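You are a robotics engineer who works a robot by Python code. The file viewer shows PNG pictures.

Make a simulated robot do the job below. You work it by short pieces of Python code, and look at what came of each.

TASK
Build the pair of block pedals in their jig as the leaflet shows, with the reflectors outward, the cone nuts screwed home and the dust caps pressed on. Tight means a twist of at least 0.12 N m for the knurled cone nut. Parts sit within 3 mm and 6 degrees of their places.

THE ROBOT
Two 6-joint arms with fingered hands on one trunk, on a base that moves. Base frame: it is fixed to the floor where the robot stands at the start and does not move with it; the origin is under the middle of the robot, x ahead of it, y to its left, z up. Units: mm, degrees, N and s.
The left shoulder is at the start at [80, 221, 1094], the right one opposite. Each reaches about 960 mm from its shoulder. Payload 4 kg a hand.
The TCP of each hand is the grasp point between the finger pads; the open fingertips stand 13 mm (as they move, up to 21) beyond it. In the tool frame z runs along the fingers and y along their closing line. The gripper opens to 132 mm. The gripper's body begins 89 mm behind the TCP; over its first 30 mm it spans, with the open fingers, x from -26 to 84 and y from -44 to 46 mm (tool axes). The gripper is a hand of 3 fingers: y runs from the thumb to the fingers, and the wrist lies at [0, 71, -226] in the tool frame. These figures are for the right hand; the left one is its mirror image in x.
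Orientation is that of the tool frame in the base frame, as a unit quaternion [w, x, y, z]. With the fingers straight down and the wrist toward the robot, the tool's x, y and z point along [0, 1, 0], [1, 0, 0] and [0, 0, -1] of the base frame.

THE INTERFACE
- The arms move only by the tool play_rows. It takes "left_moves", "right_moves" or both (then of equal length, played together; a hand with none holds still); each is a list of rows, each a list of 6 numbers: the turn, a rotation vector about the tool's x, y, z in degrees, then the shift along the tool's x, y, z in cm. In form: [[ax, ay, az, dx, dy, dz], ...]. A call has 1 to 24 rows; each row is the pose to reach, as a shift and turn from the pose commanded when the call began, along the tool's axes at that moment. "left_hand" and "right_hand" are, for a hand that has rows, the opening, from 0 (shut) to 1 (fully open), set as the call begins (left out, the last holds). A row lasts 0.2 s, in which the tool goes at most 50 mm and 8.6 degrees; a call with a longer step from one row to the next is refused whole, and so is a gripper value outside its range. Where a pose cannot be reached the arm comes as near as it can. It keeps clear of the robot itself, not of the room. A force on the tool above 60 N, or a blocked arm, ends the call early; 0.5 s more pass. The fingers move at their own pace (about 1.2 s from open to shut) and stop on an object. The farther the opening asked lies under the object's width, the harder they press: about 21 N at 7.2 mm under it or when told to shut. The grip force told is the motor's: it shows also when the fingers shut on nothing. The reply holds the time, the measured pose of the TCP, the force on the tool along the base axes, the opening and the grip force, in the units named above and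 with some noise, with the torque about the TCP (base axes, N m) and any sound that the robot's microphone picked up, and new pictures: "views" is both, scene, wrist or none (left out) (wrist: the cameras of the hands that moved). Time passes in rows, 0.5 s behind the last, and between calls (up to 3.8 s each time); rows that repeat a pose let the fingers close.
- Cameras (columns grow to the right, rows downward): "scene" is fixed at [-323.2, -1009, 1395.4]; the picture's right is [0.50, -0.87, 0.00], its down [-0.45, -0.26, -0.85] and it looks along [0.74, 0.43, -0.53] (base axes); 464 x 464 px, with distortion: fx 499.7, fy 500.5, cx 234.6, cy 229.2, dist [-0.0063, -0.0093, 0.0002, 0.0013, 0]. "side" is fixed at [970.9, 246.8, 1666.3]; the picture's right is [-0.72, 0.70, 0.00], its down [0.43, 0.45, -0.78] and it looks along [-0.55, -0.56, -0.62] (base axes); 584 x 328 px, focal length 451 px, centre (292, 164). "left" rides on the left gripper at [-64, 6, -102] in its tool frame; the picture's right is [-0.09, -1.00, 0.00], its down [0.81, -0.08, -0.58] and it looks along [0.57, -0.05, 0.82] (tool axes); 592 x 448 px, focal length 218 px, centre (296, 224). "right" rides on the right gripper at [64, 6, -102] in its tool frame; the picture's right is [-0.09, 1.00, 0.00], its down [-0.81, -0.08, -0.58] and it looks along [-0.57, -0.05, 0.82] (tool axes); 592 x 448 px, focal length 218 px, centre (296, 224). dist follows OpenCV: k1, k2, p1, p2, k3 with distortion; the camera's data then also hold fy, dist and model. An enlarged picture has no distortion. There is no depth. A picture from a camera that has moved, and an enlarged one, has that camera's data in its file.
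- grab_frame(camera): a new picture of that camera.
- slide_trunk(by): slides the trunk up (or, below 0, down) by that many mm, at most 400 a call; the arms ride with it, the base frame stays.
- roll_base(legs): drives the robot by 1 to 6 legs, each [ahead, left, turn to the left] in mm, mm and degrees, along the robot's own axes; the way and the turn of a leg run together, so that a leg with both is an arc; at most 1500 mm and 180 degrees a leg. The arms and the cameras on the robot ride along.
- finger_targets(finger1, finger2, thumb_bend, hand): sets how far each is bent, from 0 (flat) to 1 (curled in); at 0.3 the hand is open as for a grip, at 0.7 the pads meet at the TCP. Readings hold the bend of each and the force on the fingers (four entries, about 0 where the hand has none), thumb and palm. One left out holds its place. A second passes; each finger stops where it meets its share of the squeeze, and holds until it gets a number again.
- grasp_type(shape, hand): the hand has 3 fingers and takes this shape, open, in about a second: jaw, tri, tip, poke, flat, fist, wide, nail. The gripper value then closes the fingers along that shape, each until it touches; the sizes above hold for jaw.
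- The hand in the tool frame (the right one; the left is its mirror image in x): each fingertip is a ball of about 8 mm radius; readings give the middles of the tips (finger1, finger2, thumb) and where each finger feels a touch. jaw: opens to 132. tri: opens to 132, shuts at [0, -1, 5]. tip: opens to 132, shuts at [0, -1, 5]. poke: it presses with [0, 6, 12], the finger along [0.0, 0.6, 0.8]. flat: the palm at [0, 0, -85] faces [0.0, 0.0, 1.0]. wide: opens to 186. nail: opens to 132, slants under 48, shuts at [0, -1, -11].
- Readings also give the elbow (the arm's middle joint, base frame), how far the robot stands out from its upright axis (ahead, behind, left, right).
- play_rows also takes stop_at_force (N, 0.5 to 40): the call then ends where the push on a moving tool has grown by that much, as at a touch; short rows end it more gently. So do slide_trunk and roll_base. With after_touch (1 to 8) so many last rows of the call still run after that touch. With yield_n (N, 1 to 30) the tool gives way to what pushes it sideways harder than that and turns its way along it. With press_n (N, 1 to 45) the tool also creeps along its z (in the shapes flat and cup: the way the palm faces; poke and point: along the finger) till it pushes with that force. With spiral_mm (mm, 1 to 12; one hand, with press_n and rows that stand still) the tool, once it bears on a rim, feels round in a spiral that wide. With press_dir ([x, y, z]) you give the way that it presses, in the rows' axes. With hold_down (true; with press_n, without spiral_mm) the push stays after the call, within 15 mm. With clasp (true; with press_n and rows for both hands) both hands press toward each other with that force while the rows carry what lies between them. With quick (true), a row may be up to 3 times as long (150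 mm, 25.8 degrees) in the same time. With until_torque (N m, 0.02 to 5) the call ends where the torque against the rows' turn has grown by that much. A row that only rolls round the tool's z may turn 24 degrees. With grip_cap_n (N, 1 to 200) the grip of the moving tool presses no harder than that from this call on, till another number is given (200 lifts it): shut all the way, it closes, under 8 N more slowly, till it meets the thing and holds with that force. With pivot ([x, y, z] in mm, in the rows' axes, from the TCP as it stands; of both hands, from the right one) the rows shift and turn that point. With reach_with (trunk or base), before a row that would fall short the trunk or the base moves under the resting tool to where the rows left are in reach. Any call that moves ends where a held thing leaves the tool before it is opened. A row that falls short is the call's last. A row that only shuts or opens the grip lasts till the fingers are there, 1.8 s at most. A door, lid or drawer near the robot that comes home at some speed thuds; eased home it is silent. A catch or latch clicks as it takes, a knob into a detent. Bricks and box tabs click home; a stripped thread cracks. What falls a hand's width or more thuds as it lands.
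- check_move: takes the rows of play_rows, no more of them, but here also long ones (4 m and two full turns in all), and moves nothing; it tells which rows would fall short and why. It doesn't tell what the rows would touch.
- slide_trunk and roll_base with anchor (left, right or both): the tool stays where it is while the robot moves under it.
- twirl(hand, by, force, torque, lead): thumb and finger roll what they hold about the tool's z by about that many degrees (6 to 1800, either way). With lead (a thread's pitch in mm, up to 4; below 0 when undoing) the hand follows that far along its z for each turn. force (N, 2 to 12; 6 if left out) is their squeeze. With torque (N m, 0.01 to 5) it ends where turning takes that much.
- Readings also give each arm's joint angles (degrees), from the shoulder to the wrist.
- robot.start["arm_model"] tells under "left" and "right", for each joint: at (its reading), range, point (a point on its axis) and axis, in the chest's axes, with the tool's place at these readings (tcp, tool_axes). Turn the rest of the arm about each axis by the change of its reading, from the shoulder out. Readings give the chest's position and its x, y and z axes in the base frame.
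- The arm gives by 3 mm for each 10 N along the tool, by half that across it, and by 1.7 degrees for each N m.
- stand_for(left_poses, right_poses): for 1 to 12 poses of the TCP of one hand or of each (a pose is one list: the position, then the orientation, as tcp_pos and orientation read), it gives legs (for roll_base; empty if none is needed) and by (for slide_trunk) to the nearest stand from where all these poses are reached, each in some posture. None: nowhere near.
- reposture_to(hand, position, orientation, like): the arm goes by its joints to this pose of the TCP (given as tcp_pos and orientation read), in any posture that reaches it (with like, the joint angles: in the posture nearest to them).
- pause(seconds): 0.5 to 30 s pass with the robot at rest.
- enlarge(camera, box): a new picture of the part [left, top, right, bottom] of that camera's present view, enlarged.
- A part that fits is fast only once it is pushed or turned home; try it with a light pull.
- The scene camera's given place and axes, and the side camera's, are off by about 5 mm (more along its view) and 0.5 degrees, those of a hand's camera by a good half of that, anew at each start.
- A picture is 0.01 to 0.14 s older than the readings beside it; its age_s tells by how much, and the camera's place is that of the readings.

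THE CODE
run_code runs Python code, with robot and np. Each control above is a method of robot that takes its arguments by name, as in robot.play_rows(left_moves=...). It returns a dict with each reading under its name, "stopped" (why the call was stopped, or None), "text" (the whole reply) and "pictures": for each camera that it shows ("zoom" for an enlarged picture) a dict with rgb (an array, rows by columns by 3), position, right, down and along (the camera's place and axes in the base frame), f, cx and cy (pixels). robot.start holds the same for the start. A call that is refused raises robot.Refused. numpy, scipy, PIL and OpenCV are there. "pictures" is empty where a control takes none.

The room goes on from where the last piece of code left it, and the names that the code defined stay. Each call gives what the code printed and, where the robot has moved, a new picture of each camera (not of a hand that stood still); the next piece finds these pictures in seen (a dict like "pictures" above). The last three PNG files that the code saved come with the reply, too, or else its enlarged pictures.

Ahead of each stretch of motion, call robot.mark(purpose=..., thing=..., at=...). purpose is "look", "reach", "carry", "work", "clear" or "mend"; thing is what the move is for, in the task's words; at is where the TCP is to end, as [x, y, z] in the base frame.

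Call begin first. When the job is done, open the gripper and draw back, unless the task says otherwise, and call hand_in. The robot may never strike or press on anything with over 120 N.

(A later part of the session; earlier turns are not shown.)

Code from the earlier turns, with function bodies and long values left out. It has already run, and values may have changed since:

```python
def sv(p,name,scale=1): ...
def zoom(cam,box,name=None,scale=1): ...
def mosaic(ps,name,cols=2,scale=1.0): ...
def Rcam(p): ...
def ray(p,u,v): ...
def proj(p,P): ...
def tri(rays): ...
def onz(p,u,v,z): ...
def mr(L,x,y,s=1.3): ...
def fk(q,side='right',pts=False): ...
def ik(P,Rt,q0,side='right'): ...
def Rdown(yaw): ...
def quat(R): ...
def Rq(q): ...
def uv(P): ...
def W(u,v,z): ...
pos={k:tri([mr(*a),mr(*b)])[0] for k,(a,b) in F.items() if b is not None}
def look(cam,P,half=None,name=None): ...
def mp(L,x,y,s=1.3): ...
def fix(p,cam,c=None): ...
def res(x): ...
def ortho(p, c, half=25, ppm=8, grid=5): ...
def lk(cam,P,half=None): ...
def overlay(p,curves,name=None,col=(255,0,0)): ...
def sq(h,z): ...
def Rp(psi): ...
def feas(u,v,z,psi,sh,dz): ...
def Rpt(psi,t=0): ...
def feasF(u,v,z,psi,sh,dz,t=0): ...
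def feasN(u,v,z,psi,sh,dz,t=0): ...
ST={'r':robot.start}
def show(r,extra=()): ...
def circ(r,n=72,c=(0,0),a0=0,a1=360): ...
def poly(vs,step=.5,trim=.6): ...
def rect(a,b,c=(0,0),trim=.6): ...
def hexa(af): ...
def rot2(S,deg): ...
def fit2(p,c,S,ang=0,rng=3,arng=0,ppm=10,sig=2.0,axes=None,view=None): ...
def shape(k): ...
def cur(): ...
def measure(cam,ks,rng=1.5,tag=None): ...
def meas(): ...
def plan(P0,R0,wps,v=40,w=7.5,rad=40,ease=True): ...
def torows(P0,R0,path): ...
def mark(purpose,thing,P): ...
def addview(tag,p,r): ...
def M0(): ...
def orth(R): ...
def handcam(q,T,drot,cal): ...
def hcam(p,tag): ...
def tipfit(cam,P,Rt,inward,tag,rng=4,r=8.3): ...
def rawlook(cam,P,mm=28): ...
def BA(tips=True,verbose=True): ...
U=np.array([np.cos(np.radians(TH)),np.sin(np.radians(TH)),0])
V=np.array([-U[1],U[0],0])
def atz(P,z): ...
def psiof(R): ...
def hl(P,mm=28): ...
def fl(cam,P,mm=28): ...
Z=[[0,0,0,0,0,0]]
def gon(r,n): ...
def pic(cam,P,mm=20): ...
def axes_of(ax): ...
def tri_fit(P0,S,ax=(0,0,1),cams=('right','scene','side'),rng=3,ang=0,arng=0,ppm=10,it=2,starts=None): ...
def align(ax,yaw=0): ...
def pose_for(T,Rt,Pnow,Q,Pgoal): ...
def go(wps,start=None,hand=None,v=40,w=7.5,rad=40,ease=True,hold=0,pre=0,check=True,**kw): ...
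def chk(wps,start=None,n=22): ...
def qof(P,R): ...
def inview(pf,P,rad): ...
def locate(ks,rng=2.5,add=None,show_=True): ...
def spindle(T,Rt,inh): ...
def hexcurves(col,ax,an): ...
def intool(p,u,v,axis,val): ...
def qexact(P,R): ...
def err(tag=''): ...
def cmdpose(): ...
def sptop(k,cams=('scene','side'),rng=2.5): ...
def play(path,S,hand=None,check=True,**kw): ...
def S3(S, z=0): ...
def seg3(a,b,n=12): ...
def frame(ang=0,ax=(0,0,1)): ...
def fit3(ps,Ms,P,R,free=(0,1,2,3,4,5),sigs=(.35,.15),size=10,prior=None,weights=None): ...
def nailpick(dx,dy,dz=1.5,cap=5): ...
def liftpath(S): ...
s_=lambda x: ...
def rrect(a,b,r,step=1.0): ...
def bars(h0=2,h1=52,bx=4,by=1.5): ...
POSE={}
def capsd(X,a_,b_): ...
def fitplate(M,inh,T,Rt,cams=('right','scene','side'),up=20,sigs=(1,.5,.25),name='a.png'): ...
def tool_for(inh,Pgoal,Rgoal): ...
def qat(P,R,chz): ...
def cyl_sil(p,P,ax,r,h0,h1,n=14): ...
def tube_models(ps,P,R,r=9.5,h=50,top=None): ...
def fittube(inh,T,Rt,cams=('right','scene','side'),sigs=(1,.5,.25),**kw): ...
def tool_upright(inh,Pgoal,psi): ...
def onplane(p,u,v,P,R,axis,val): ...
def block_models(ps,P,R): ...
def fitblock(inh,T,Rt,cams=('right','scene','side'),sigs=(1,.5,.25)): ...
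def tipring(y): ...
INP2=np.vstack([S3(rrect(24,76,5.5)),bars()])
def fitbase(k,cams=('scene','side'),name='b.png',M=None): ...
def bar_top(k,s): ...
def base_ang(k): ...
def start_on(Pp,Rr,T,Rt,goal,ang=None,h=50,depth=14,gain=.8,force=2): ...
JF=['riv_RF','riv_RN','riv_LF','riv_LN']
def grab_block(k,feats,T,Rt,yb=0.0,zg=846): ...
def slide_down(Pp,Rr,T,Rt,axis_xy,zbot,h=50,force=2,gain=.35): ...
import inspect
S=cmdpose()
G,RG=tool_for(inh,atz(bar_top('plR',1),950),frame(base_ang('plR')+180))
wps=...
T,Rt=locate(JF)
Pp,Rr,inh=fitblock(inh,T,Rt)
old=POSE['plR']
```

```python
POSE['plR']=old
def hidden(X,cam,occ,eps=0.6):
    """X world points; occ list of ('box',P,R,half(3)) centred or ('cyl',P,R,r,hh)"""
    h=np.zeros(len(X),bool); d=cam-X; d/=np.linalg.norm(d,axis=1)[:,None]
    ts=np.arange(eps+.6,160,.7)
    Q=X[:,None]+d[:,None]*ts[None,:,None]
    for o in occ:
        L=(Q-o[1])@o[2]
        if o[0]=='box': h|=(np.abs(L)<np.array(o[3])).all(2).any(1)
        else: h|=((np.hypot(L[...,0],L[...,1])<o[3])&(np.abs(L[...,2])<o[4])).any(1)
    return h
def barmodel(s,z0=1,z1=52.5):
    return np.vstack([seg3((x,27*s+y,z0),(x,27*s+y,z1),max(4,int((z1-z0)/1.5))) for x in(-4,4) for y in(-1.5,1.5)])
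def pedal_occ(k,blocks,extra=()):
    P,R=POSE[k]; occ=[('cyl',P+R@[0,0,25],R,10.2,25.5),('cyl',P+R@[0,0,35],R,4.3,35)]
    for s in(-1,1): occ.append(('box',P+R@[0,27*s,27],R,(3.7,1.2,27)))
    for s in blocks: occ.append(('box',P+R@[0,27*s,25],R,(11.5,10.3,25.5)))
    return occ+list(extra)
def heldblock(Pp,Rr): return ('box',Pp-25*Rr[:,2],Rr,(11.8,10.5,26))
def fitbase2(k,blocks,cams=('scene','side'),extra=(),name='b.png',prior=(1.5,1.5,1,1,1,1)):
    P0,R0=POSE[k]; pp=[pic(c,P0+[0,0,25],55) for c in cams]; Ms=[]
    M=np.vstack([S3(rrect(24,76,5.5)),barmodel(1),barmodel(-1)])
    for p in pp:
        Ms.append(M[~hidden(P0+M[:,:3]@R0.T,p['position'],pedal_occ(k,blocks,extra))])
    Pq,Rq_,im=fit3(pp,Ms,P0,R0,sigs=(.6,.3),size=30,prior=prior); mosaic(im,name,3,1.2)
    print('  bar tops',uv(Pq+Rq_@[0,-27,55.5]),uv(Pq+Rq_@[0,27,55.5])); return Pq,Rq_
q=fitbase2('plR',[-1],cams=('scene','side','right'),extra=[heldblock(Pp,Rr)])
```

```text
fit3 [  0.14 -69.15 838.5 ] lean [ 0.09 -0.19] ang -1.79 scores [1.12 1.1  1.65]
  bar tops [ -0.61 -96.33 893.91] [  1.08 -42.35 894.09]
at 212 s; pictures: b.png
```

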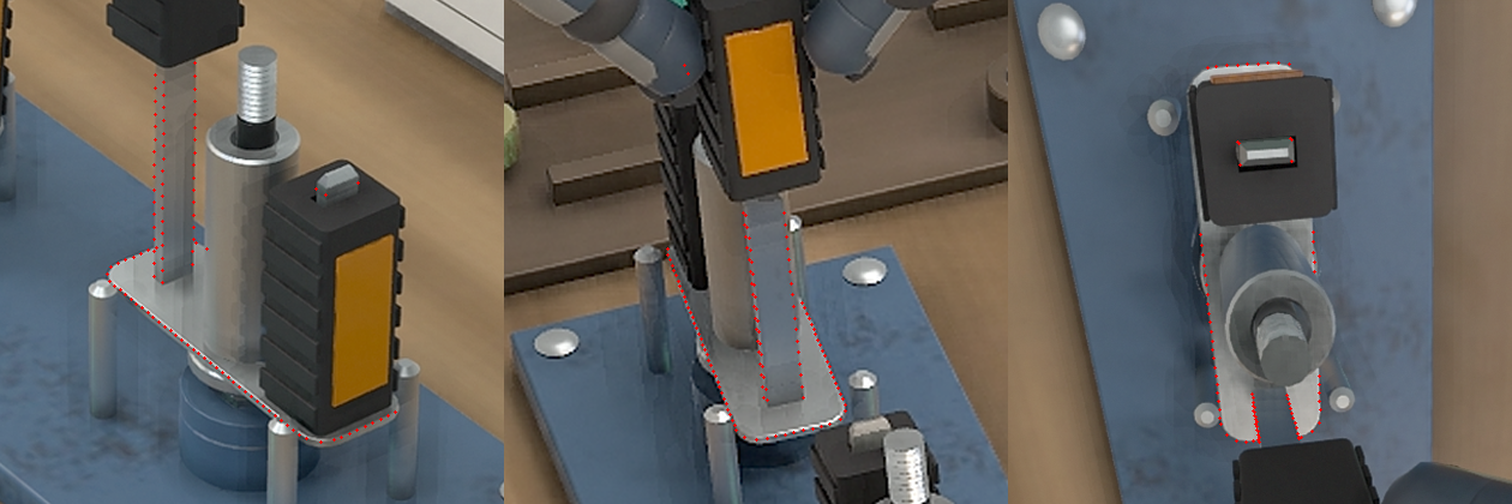

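```python
POSE['plR']=q
r=start_on(Pp,Rr,T,Rt,bar_top('plR',1),ang=base_ang('plR')+180,gain=.75)
T,Rt=locate(JF)
Pp,Rr,inh=fitblock(inh,T,Rt)
```

```text
t 213.6 stop None | uvz [  2.79 -42.32 923.5 ] psi -1.62 tilt uv [-5.17  0.36] | F [ 0.88 -0.82  0.2 ] T [-0.01, 0.01, -0.01]
   gap 19.6 grip 9.3 tips [[11.7, 16.8, 4.0], [-12.1, 17.2, 5.3], [-0.1, -17.0, 3.5]] ff [5.4, 4.3, 0.0, 0.0, 9.4, 0.0] q [59.4, -4.7, 0.0, 93.4, 22.4, -60.9, 138.8] chest z 1577.6
   > right_touch: [[11.0, 11.1, 4.1], [-9.8, 10.4, 5.5], [0.1, -11.0, 4.4]]
   > right joints allow a turn about the tool's z of: [20.0, -90.0]
located [  1.7  -42.28 923.42] psi -1.64 tilt [-5.18  0.35] corr [-1.13  0.36 -0.08] res {'riv_RF': 0.02, 'riv_RN': 0.03, 'riv_LF': 0.04, 'riv_LN': 0.05}
  fit3 [  1.46 -42.1  932.71] lean [0.48 0.01] ang 178.41 scores [1.58 1.54 1.34]
  in tool [-0.21  1.08 -9.23] bottom [  1.04 -42.1  882.71]
at 214 s; pictures: scene, right, side, a.png
```

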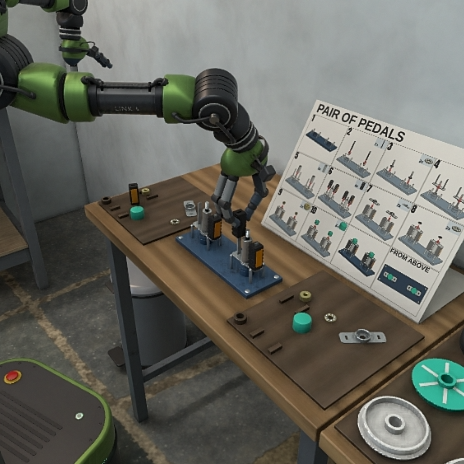

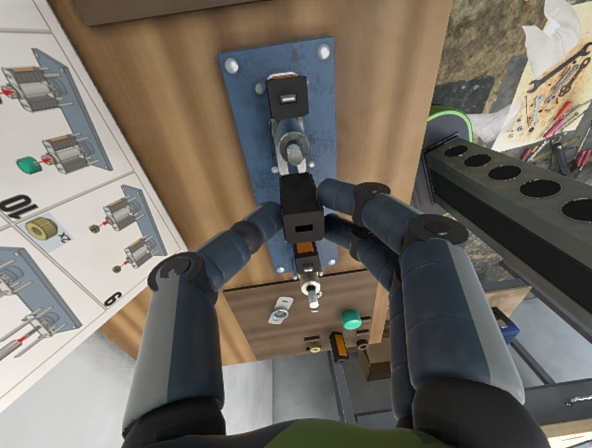

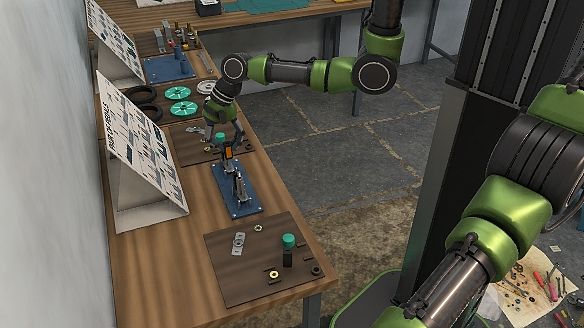

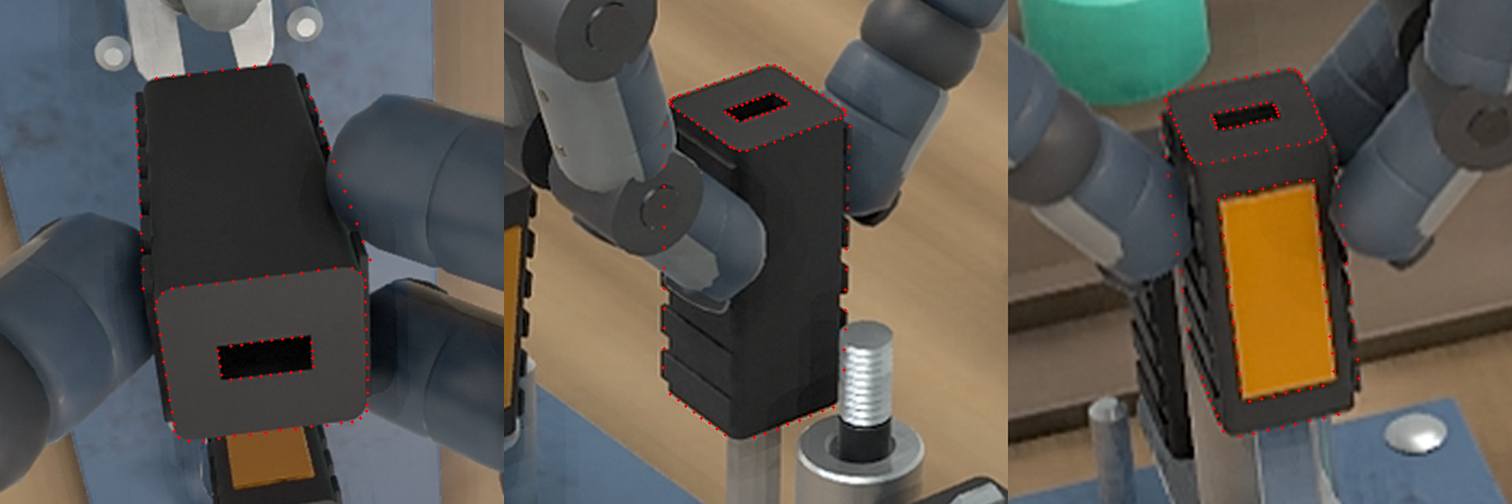

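```python
Pq,Rq_=POSE['plR']
r=slide_down(Pp,Rr,T,Rt,Pq+Rq_@[0,27,25],839.2)
T,Rt=locate(JF)
Pp,Rr,inh=fitblock(inh,T,Rt)
```

```text
t 216.4 stop None | uvz [  1.44 -42.99 879.7 ] psi -1.62 tilt uv [-5.17  0.36] | F [-0.38  0.38  0.  ] T [-0.01, -0.01, -0.03]
   gap 19.6 grip 10.3 tips [[11.7, 16.8, 4.0], [-12.1, 17.2, 5.3], [-0.1, -17.0, 3.5]] ff [5.3, 4.4, 0.0, 0.0, 9.4, 0.0] q [59.4, -3.4, 0.0, 84.6, 24.3, -54.0, 135.2] chest z 1577.6
   > right_touch: [[10.5, 11.3, 3.9], [-9.9, 10.5, 4.6], [0.0, -10.9, 3.6]]
   > right joints allow a turn about the tool's z of: [20.0, -130.0]
located [  0.99 -42.05 879.67] psi -1.67 tilt [-5.19  0.25] corr [-0.29  0.98 -0.06] res {'riv_RF': 0.04, 'riv_RN': 0.16, 'riv_LF': 0.1, 'riv_LN': 0.1}
  fit3 [  0.79 -41.7  888.66] lean [0.39 0.07] ang 178.11 scores [1.01 1.2  1.29]
  in tool [-0.36  1.03 -8.93] bottom [  0.45 -41.76 838.66]
at 216 s; pictures: scene, right, side, a.png
```

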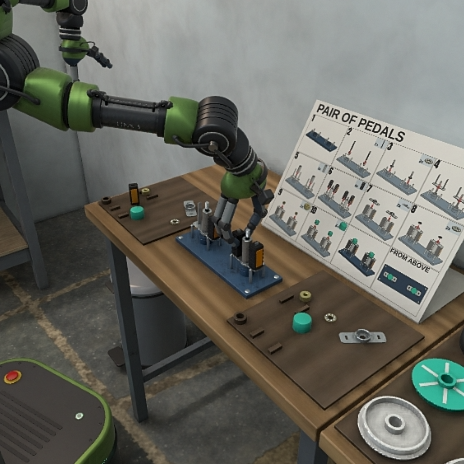

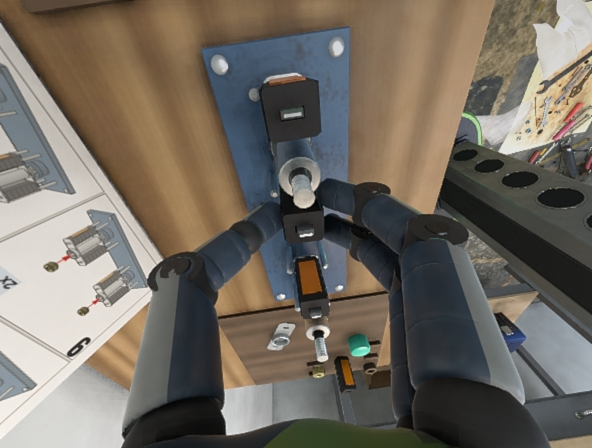

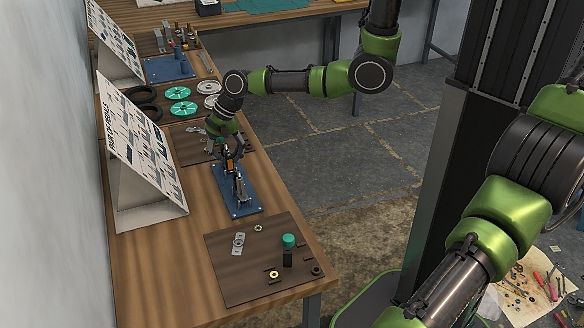

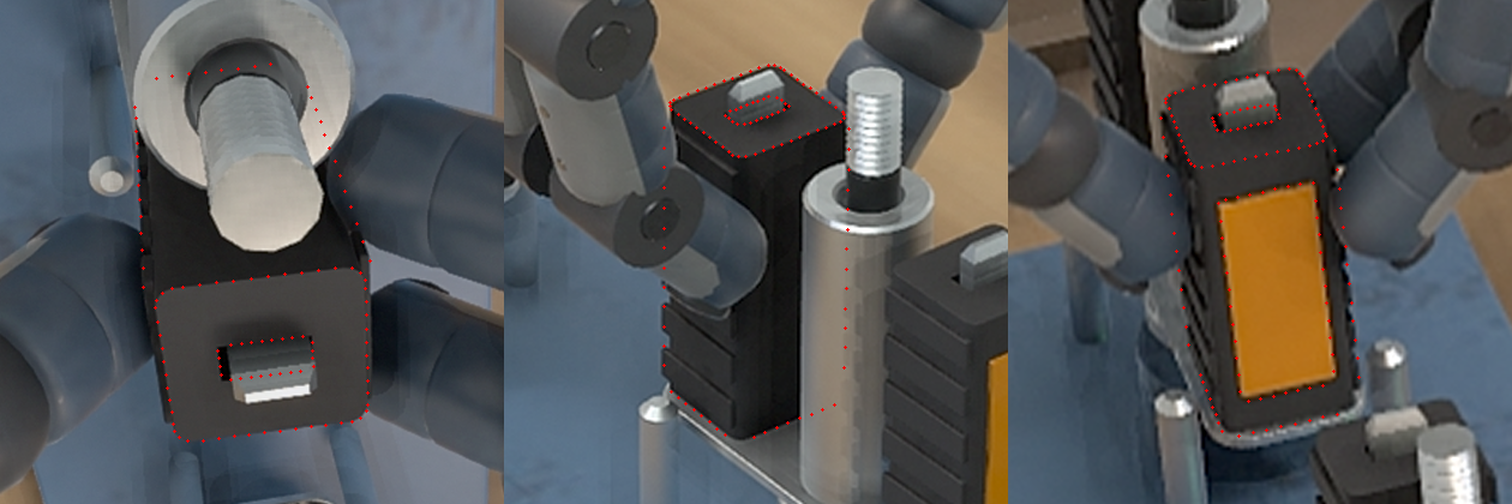

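```python
S=cmdpose()
H=atz(pos['blkL1'],878); RH=Rp(156.5)
wps=[(atz(S[0],938),S[1],22),(W(10,170,938),Rp(75),60),(W(-20,290,905),Rp(135),30),(H,RH)]
print(chk(wps,S))
for P,R,*_ in wps: print(uv(P),qat(P,R,1577.6))
print(qat(atz(H,846),RH,1577.6))
```

```text
every row is in reach /22
[  1.74 -42.36 938.  ] ([60, -5, 96, 22, -63, 139], 0.0)
[ 10. 170. 938.] ([34, -8, 98, 40, -88, 93], 0.0)
[-20. 290. 905.] ([11, -2, 86, 34, -106, 60], 0.0)
[-38.72 320.95 878.  ] ([3, 1, 78, 28, -109, 45], 0.0)
([3, 3, 70, 27, -103, 42], 0.0)
at 216 s; pictures: scene, side
```

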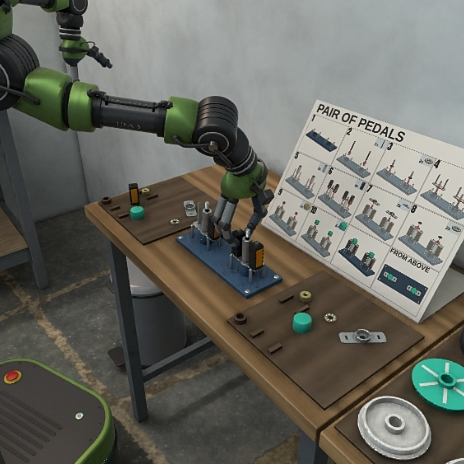

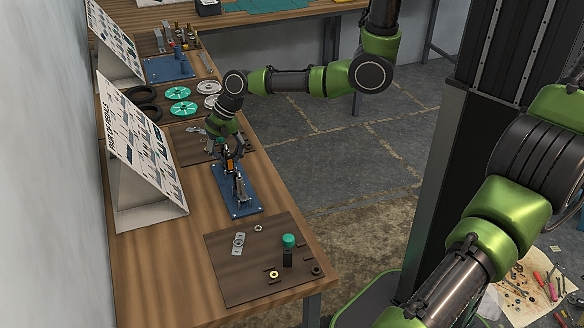

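```python
mark('clear','rubber block',atz(S[0],938))
show(robot.play_rows(right_moves=Z*2,right_hand=0.25))
mark('reach','rubber block',atz(H,846))
r=go(wps,start=S,v=42,w=8.2)
T,Rt=locate(['blkL1','capL','nutL','ringL1','riv_LF','riv_LN'])
print(Rt.T@(pos['blkL1']-T))
mosaic(ST['ims'],'a.png',3)
```

```text
t 217.8 stop None | uvz [  1.44 -42.99 879.7 ] psi -1.62 tilt uv [-5.17  0.36] | F [ 0.88  0.48 -0.4 ] T [0.02, 0.0, -0.02]
   gap 33.7 grip 0.1 tips [[12.6, 23.0, 5.0], [-12.3, 23.9, 5.4], [0.1, -24.3, 4.2]] ff [0.0, 0.1, 0.1, 0.0, 0.0, 0.0] q [59.4, -3.4, 0.0, 84.6, 24.3, -54.0, 135.2] chest z 1577.6
   > right_mean force: [-0.02, 0.04, -0.03]
   > right joints allow a turn about the tool's z of: [20.0, -130.0]
t 222.9 stop None | uvz [-36.72 322.05 878.4 ] psi 156.43 tilt uv [ 0.16 -0.  ] | F [0.2 0.3 0.7] T [0.02, 0.02, -0.02]
   gap 33.7 grip 0.0 tips [[12.6, 23.0, 5.0], [-12.3, 23.9, 5.4], [0.2, -26.7, 4.0]] ff [0.1, 0.0, 0.0, 0.0, 0.0, 0.0] q [2.8, 1.2, 0.0, 78.4, 27.6, -108.6, 45.4] chest z 1577.6
   > right joints allow a turn about the tool's z of: [120.0, -20.0]
located [-38.04 322.12 878.43] psi 156.39 tilt [ 0.13 -0.01] corr [-1.32  0.41  0.1 ] res {'blkL1': 0.12, 'capL': 0.17, 'nutL': 0.11, 'riv_LN': 0.03}
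[-1.36 -0.2  22.72]
at 223 s; pictures: scene, right, side, a.png
```

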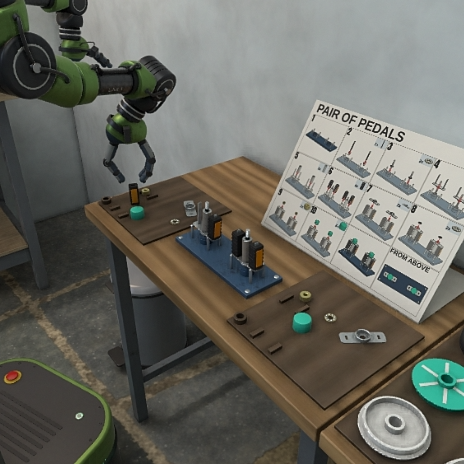

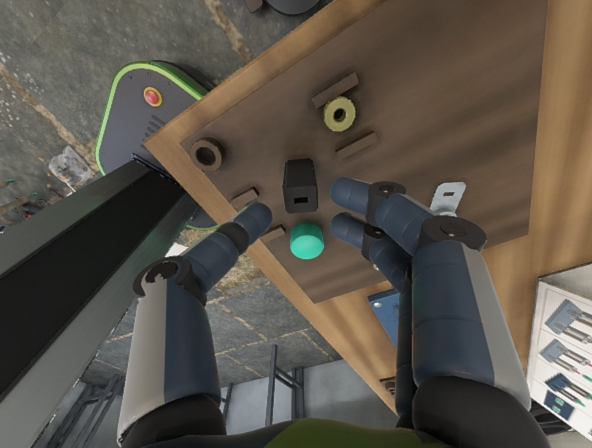

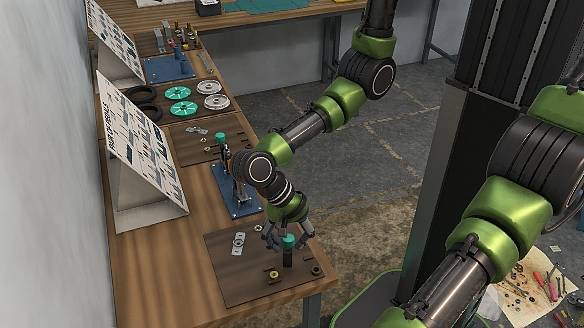

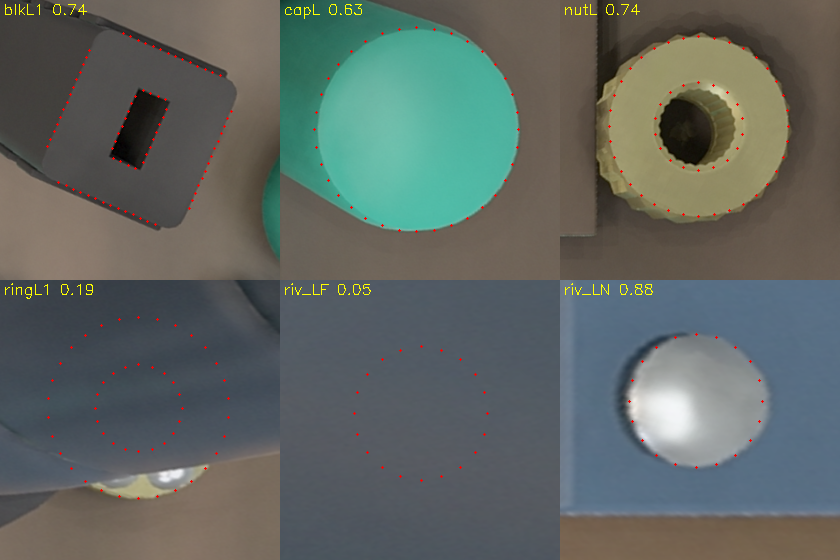

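```python
pnut=hl(pos['nutL'],40); sv(pnut,'b.png',1.6); KEEP={'nutL':pnut}
T,Rt,(Pp,Rr,inh)=grab_block('blkL1',['capL','nutL','riv_LN'],T,Rt,0.0)
```

```text
t 224.4 stop None | uvz [-39.63 320.72 845.3 ] psi 156.33 tilt uv [ 0.08 -0.08] | F [-1.12  0.08  0.8 ] T [0.0, 0.0, 0.0]
   gap 33.7 grip 0.1 tips [[12.6, 23.0, 5.0], [-12.3, 23.9, 5.4], [0.2, -26.7, 4.0]] ff [0.1, 0.1, 0.0, 0.0, 0.0, 0.0] q [2.8, 2.8, 0.0, 70.7, 26.9, -103.2, 42.5] chest z 1577.6
   > right joints allow a turn about the tool's z of: [120.0, -220.0]
located [-40.26 321.24 845.34] psi 156.39 tilt [0.12 0.01] corr [-0.8   0.66  0.22] res {'blkL1': 0.21, 'capL': 0.21, 'nutL': 0.03, 'riv_LN': 0.14}
block in tool [  0.36   1.55 -10.37]
t 226.8 stop None | uvz [-37.84 322.66 844.9 ] psi 156.33 tilt uv [ 0.16 -0.  ] | F [-0.32 -0.02  0.1 ] T [-0.02, -0.03, -0.03]
   gap 16.5 grip 7.2 tips [[11.4, 16.3, 6.0], [-12.6, 17.0, 5.3], [-0.3, -16.9, 3.6]] ff [3.3, 3.7, 0.1, 0.1, 7.2, 0.1] q [2.8, 2.9, 0.0, 70.5, 26.8, -103.1, 42.4] chest z 1577.6
   > right_mean force: [0.09, 0.01, 0.04]
   > right_touch: [[8.3, 11.3, 6.8], [-10.8, 10.8, 4.9], [0.1, -11.4, 4.7]]
   > right joints allow a turn about the tool's z of: [120.0, -220.0]
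located [-39.28 321.59 845.2 ] psi 156.37 tilt [ 0.06 -0.02] corr [-1.58 -0.46  0.22] res {'capL': 0.02, 'nutL': 0.06}
  fit3 [-39.71 320.58 856.04] lean [ 0.24 -0.14] ang -26.35 scores [1.22 1.57 1.19]
  in tool [ -1.1    0.03 -10.84] bottom [-39.92 320.71 806.04]
at 227 s; pictures: scene, right, side, b.png, a.png
```

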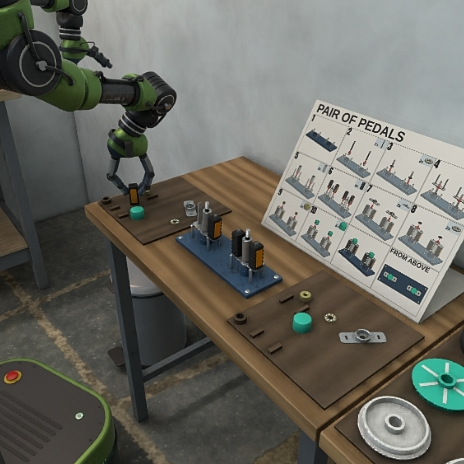

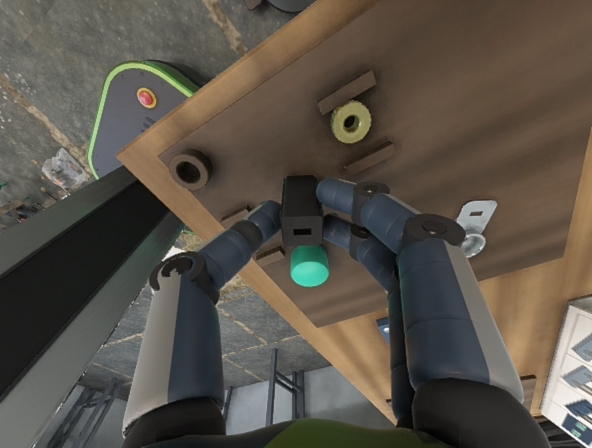

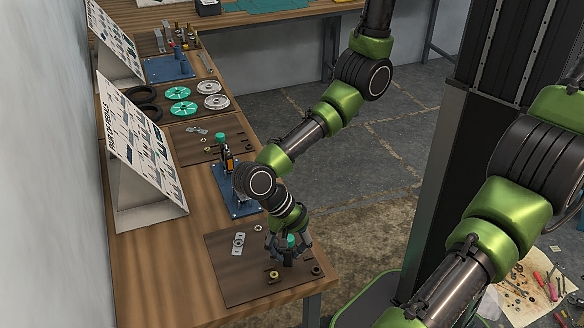

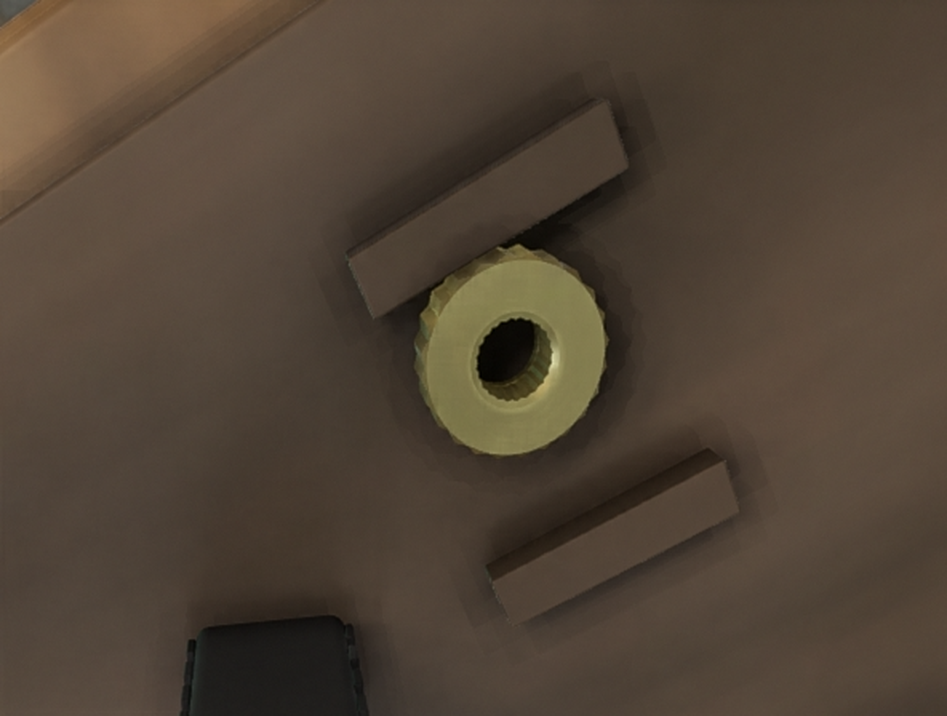

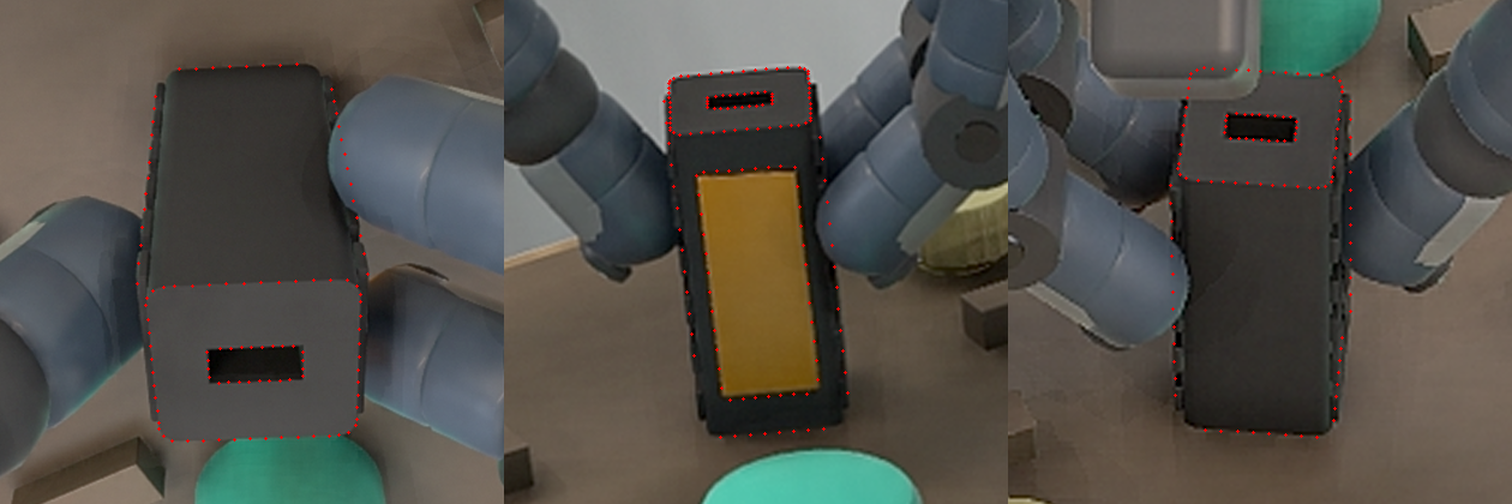

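```python
q=fitbase2('plL',[-1]); 
print(uv(POSE['plL'][0]),base_ang('plL'))
POSE['plL']=q
S=cmdpose()
G,RG=tool_for(inh,atz(bar_top('plL',1),950),frame(base_ang('plL')+180))
print(uv(G),psiof(RG),np.degrees([RG[:,2]@U,RG[:,2]@V]))
wps=[(atz(S[0],876),S[1],14),(W(-22,290,908),Rp(130),30),(W(0,190,945),Rp(55),40),(W(0,118,950),RG,15),(G,RG)]
print(chk(wps,S))
for P,R,*_ in wps: print(uv(P),qat(P,R,1577.6))
print(qat(atz(G,878),RG,1577.6))
```

```text
fit3 [  0.27  68.7  838.92] lean [ 1.23 -5.07] ang 0.93 scores [1.04 1.01]
  bar tops [  1.85  36.9  891.79] [  1.08  90.68 896.59]
[  0.26  69.37 838.43] 0.4239221773942787
[  1.11  89.59 939.16] 3.64851226928846 [-0.34  0.  ]
every row is in reach /22
[-38.43 320.5  876.  ] ([3, 1, 77, 27, -109, 45], 0.0)
[-22. 290. 908.] ([12, -3, 87, 35, -104, 64], 0.0)
[  0. 190. 945.] ([30, -14, 104, 36, -73, 112], 0.0)
[ -0. 118. 950.] ([35, -18, 108, 13, -53, 160], 0.0)
[  1.11  89.59 939.16] ([41, -16, 105, 17, -53, 153], 0.0)
([41, -14, 93, 20, -43, 148], 0.0)
at 227 s; pictures: scene, side, b.png
```

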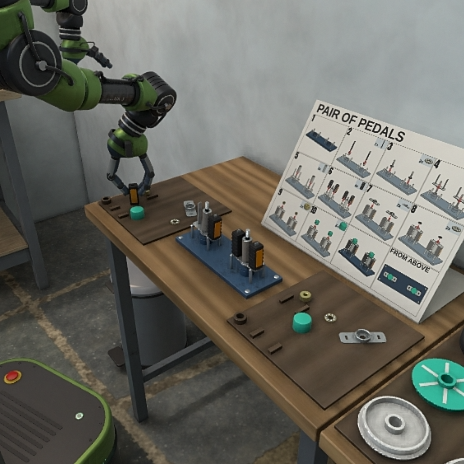

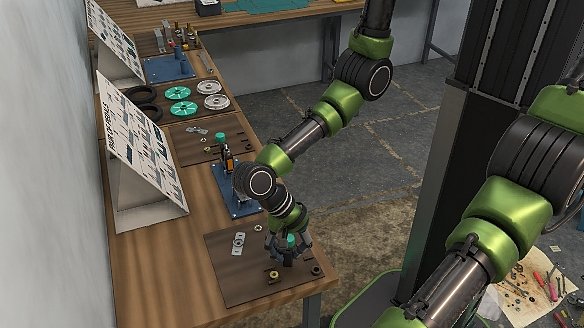

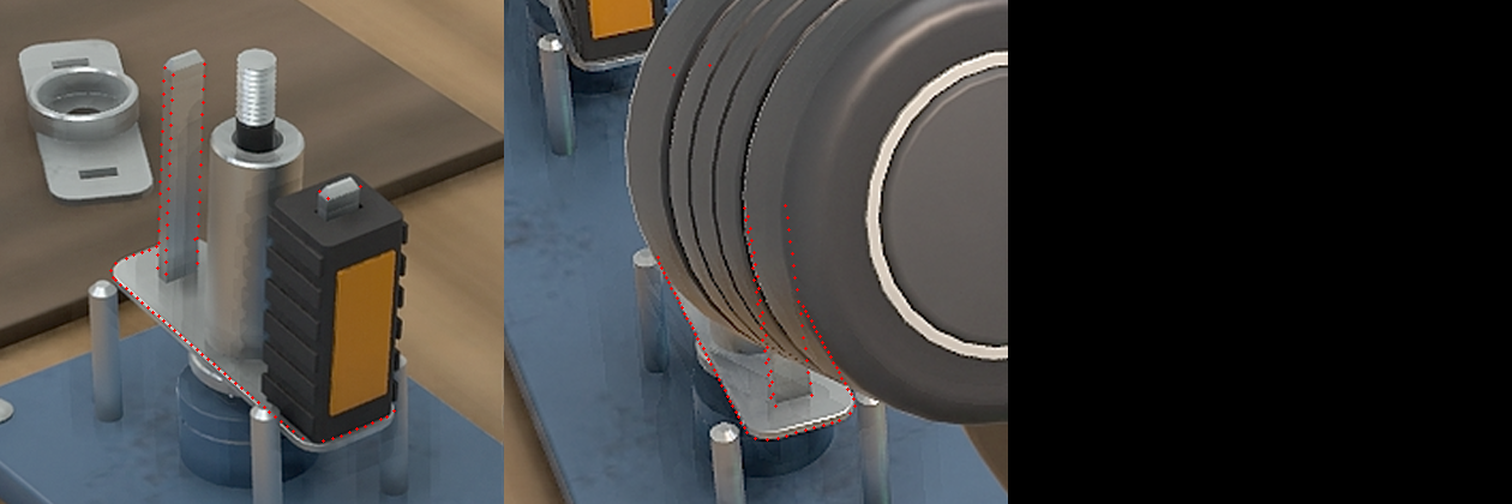

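```python
G,RG=tool_for(inh,W(1,92,953),frame(0.6+180))
wps=[(atz(S[0],876),S[1],14),(W(-22,290,908),Rp(130),30),(W(0,190,945),Rp(58),40),(W(0,122,950),Rp(15),15),(G,RG)]
print(chk(wps,S))
mark('carry','rubber block',W(0,97,878))
r=go(wps,start=S,v=40,w=8.2)
T,Rt=locate(JF)
Pp,Rr,inh=fitblock(inh,T,Rt)
q=fitbase2('plL',[-1],cams=('scene','side','right'),extra=[heldblock(Pp,Rr)],prior=(2,2,2,3,3,3))
```

```text
every row is in reach /22
t 231.7 stop None | uvz [  1.1   89.27 943.2 ] psi 3.26 tilt uv [-0.41 -0.01] | F [-0.42  0.48  0.  ] T [-0.01, 0.02, 0.02]
   gap 16.5 grip 6.9 tips [[11.4, 16.3, 6.0], [-12.6, 17.0, 5.3], [-0.3, -16.9, 3.6]] ff [3.1, 3.6, 0.1, 0.1, 7.0, 0.0] q [39.9, -16.5, 0.0, 106.3, 16.4, -53.2, 153.7] chest z 1577.1
   > right_touch: [[7.7, 11.8, 5.9], [-11.4, 11.8, 4.9], [0.4, -11.4, 3.7]]
   > right joints allow a turn about the tool's z of: [10.0, -100.0]
located [  1.13  89.46 942.74] psi 3.31 tilt [-0.48 -0.19] corr [-0.02  0.37 -0.28] res {'riv_LF': 0.13, 'riv_LN': 0.11}
  fit3 [  1.02  90.77 953.19] lean [-0.04  0.28] ang -179.68 scores [1.55 1.48 1.5 ]
  in tool [ -1.29   0.13 -10.46] bottom [  1.05  90.53 903.2 ]
  fit3 [ -0.09  67.96 838.86] lean [ 0.05 -6.07] ang 0.62 scores [1.08 1.08 1.53]
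  bar tops [  0.24  35.24 891.19] [ -0.34  88.93 896.91]
at 232 s; pictures: scene, right, side, a.png, b.png
```

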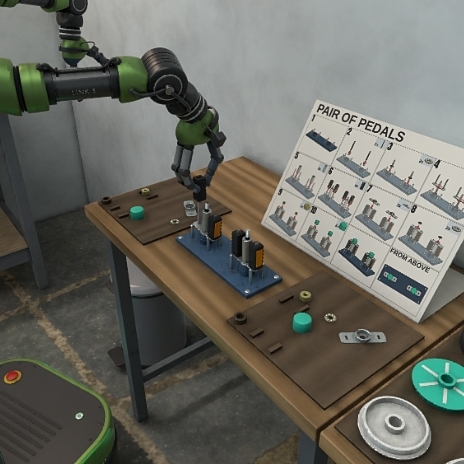

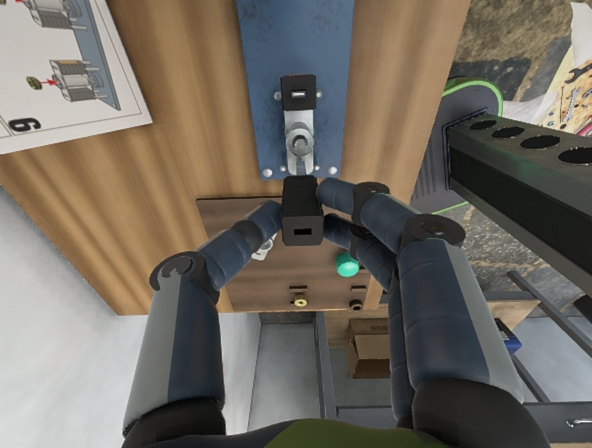

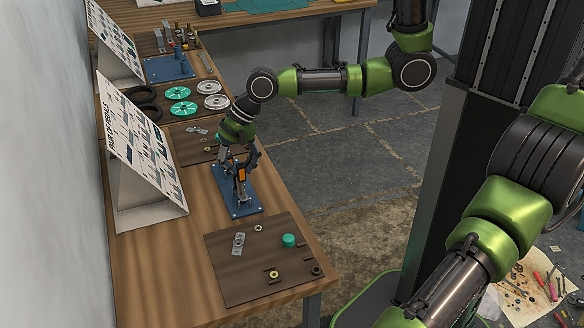

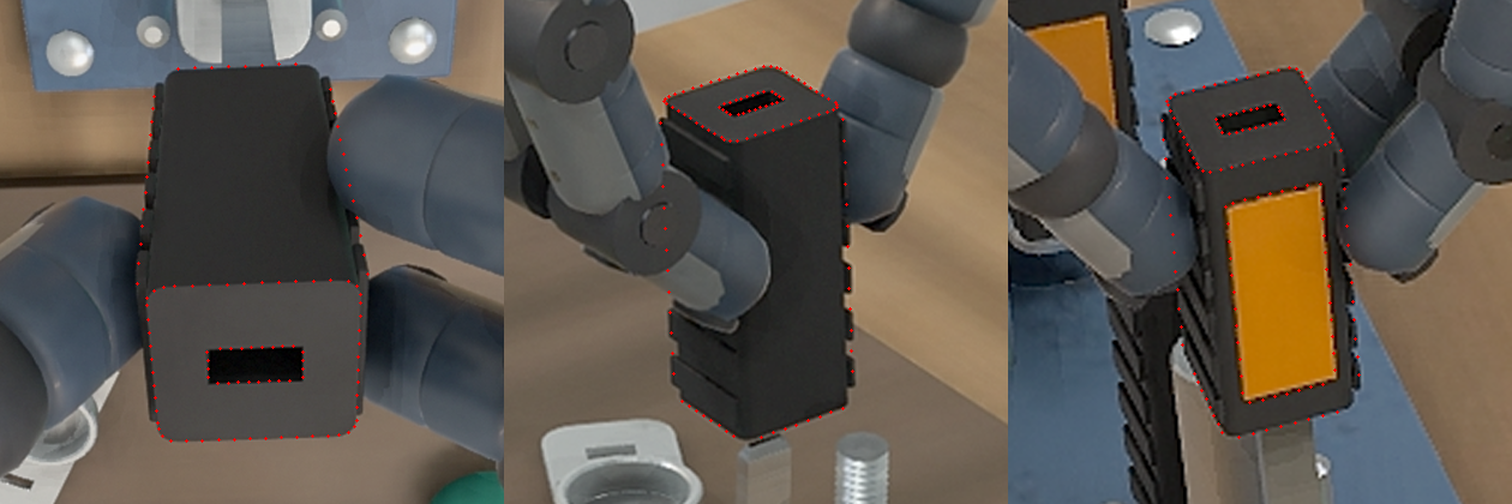

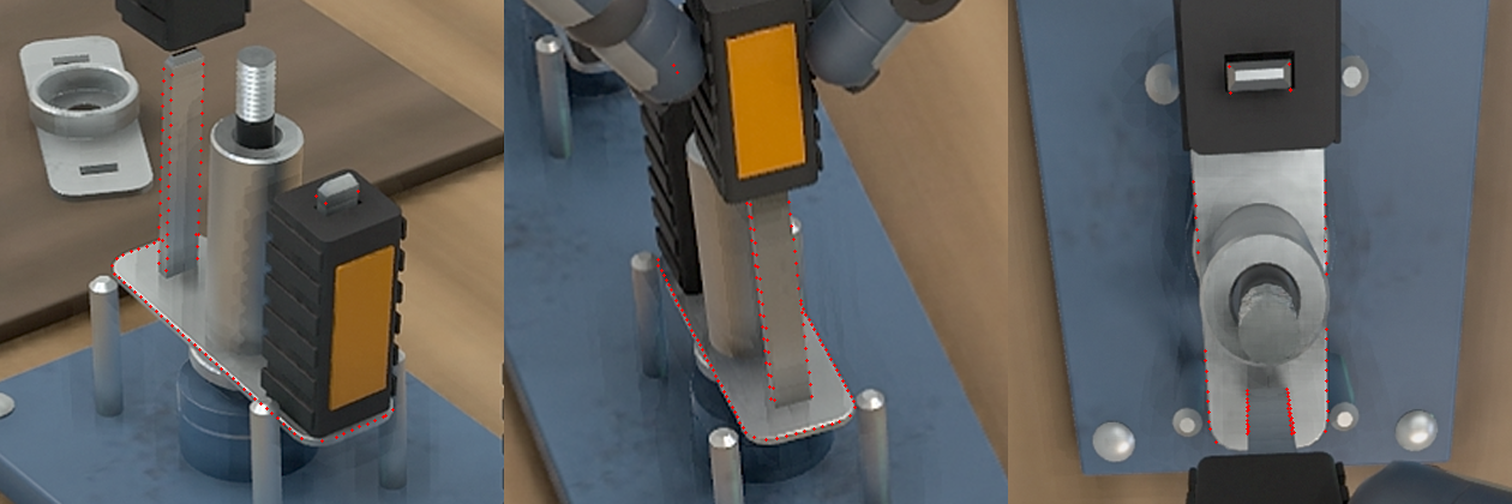

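```python
POSE['plL']=q
bot=Pp-50*Rr[:,2]; tip=bar_top('plL',1)
d=atz(tip-bot,0)*.72
G1=T+d+[0,0,-(bot[2]-tip[2]-2)]
path=plan(T,Rt,[(G1,Rt)],v=1.4,ease=False); path+=plan(G1,Rt,[(G1+V*.6+[0,0,-10],Rt)],v=2.5,ease=False)
r=play(path,(T,Rt),stop_at_force=2)
T,Rt=locate(JF)
Pp,Rr,inh=fitblock(inh,T,Rt)
q=fitbase2('plL',[-1],cams=('scene','side','right'),extra=[heldblock(Pp,Rr)],prior=(2,2,2,3,3,3))
```

```text
t 234.1 stop None | uvz [  0.25  90.   927.9 ] psi 3.52 tilt uv [-0.57 -0.05] | F [-0.88 -0.48 -0.1 ] T [-0.01, -0.01, 0.01]
   gap 17.1 grip 6.8 tips [[11.0, 17.1, 5.4], [-12.4, 15.7, 5.6], [-0.3, -16.9, 3.6]] ff [3.8, 3.6, 0.0, 0.0, 7.5, 0.1] q [40.0, -16.4, 0.0, 103.9, 16.9, -51.0, 152.7] chest z 1577.1
   > right_touch: [[7.7, 11.8, 5.0], [-10.6, 11.1, 4.9], [0.4, -10.5, 4.6]]
   > right joints allow a turn about the tool's z of: [10.0, -110.0]
located [ -0.16  89.82 927.53] psi 3.37 tilt [-0.46 -0.24] corr [-0.83  0.39 -0.08] res {'riv_LF': 0.07}
  fit3 [ -0.1   90.66 939.52] lean [0.59 0.99] ang -179.42 scores [1.46 1.52 1.53]
  in tool [ -0.79  -0.02 -12.  ] bottom [ -0.61  89.79 889.53]
  fit3 [  0.06  68.52 838.5 ] lean [ 0.98 -5.13] ang 1.20 scores [1.08 1.23 1.59]
  bar tops [  1.54  36.67 891.34] [  0.49  90.44 896.19]
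at 234 s; pictures: scene, right, side, a.png, b.png
```

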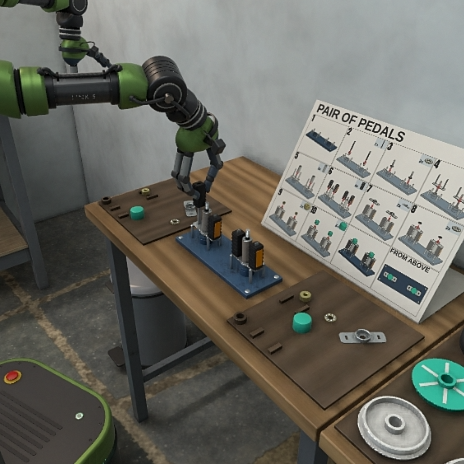

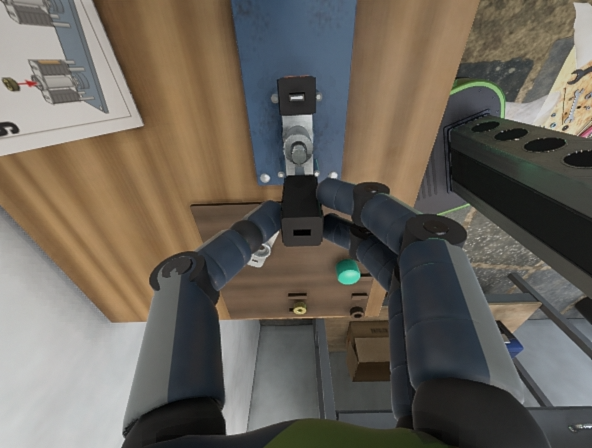

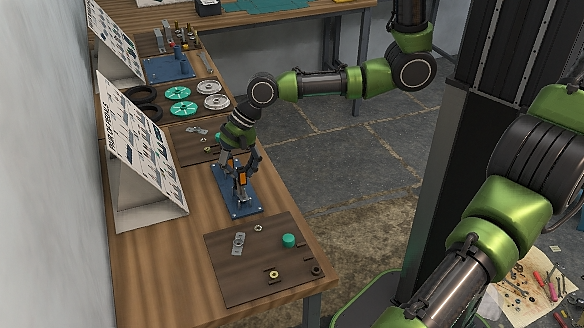

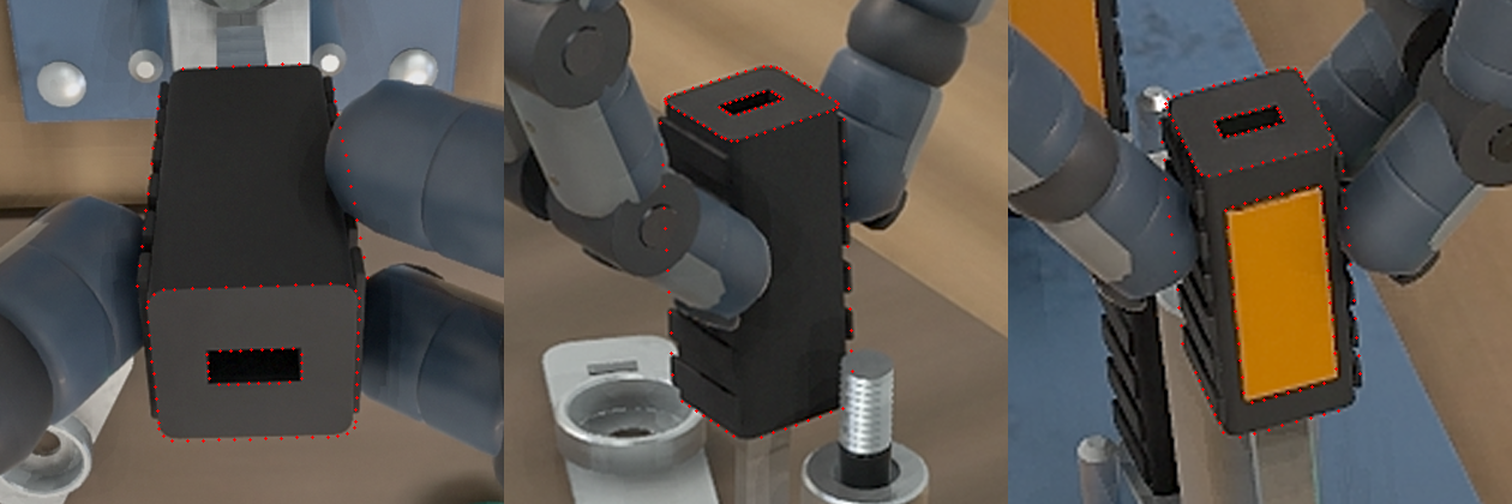

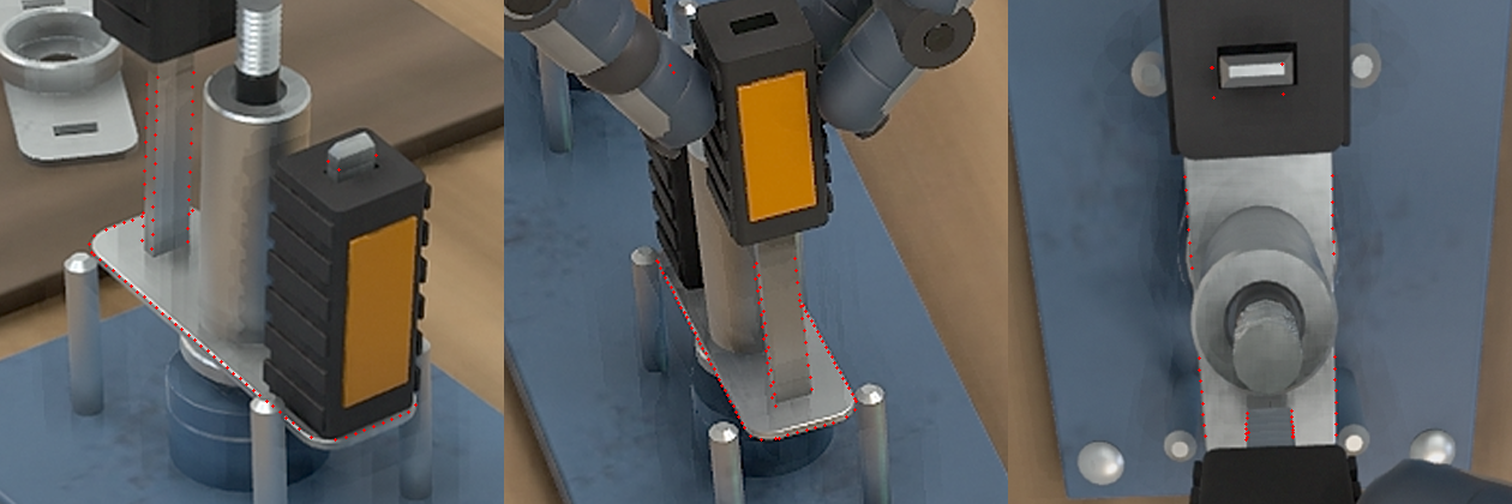

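```python
G1=T+V*5.6+U*.3+[0,0,-7]
path=plan(T,Rt,[(G1,Rt)],v=2.3,ease=False); path+=plan(G1,Rt,[(G1+[0,0,-10],Rt)],v=3.4,ease=False)
r=play(path,(T,Rt),stop_at_force=2)
T,Rt=locate(JF)
Pp,Rr,inh=fitblock(inh,T,Rt)
POSE['plL']=(W(0.2,69.3,838.5),frame(0.5))
q=fitbase2('plL',[-1],cams=('scene','side','right'),extra=[heldblock(Pp,Rr)],prior=(2,2,2,3,3,3))
```

```text
t 235.9 stop None | uvz [  1.92  95.35 910.8 ] psi 3.26 tilt uv [-0.47 -0.11] | F [ 0.14  0.71 -0.1 ] T [-0.01, -0.01, 0.03]
   gap 17.1 grip 7.3 tips [[11.0, 17.1, 5.4], [-12.4, 15.7, 5.6], [-0.3, -16.9, 3.6]] ff [3.6, 3.6, 0.0, 0.1, 7.4, 0.0] q [38.6, -16.0, 0.0, 100.6, 16.6, -47.8, 153.4] chest z 1577.1
   > right_touch: [[8.1, 12.1, 4.9], [-11.3, 10.7, 5.4], [0.2, -11.3, 3.8]]
   > right joints allow a turn about the tool's z of: [10.0, -110.0]
located [  0.76  95.86 910.77] psi 3.32 tilt [-0.49 -0.19] corr [-0.82  0.89  0.02] res {'riv_LF': 0.08}
  fit3 [  0.93  97.32 921.82] lean [0.59 1.18] ang -179.94 scores [1.55 1.45 1.48]
  in tool [ -1.42  -0.16 -11.06] bottom [  0.41  96.29 871.83]
  fit3 [ -0.2   69.97 838.55] lean [0.51 0.52] ang -0.61 scores [1.22 1.37 1.24]
  bar tops [  0.01  43.47 894.3 ] [  0.58  97.47 893.81]
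at 236 s; pictures: scene, right, side, a.png, b.png
```

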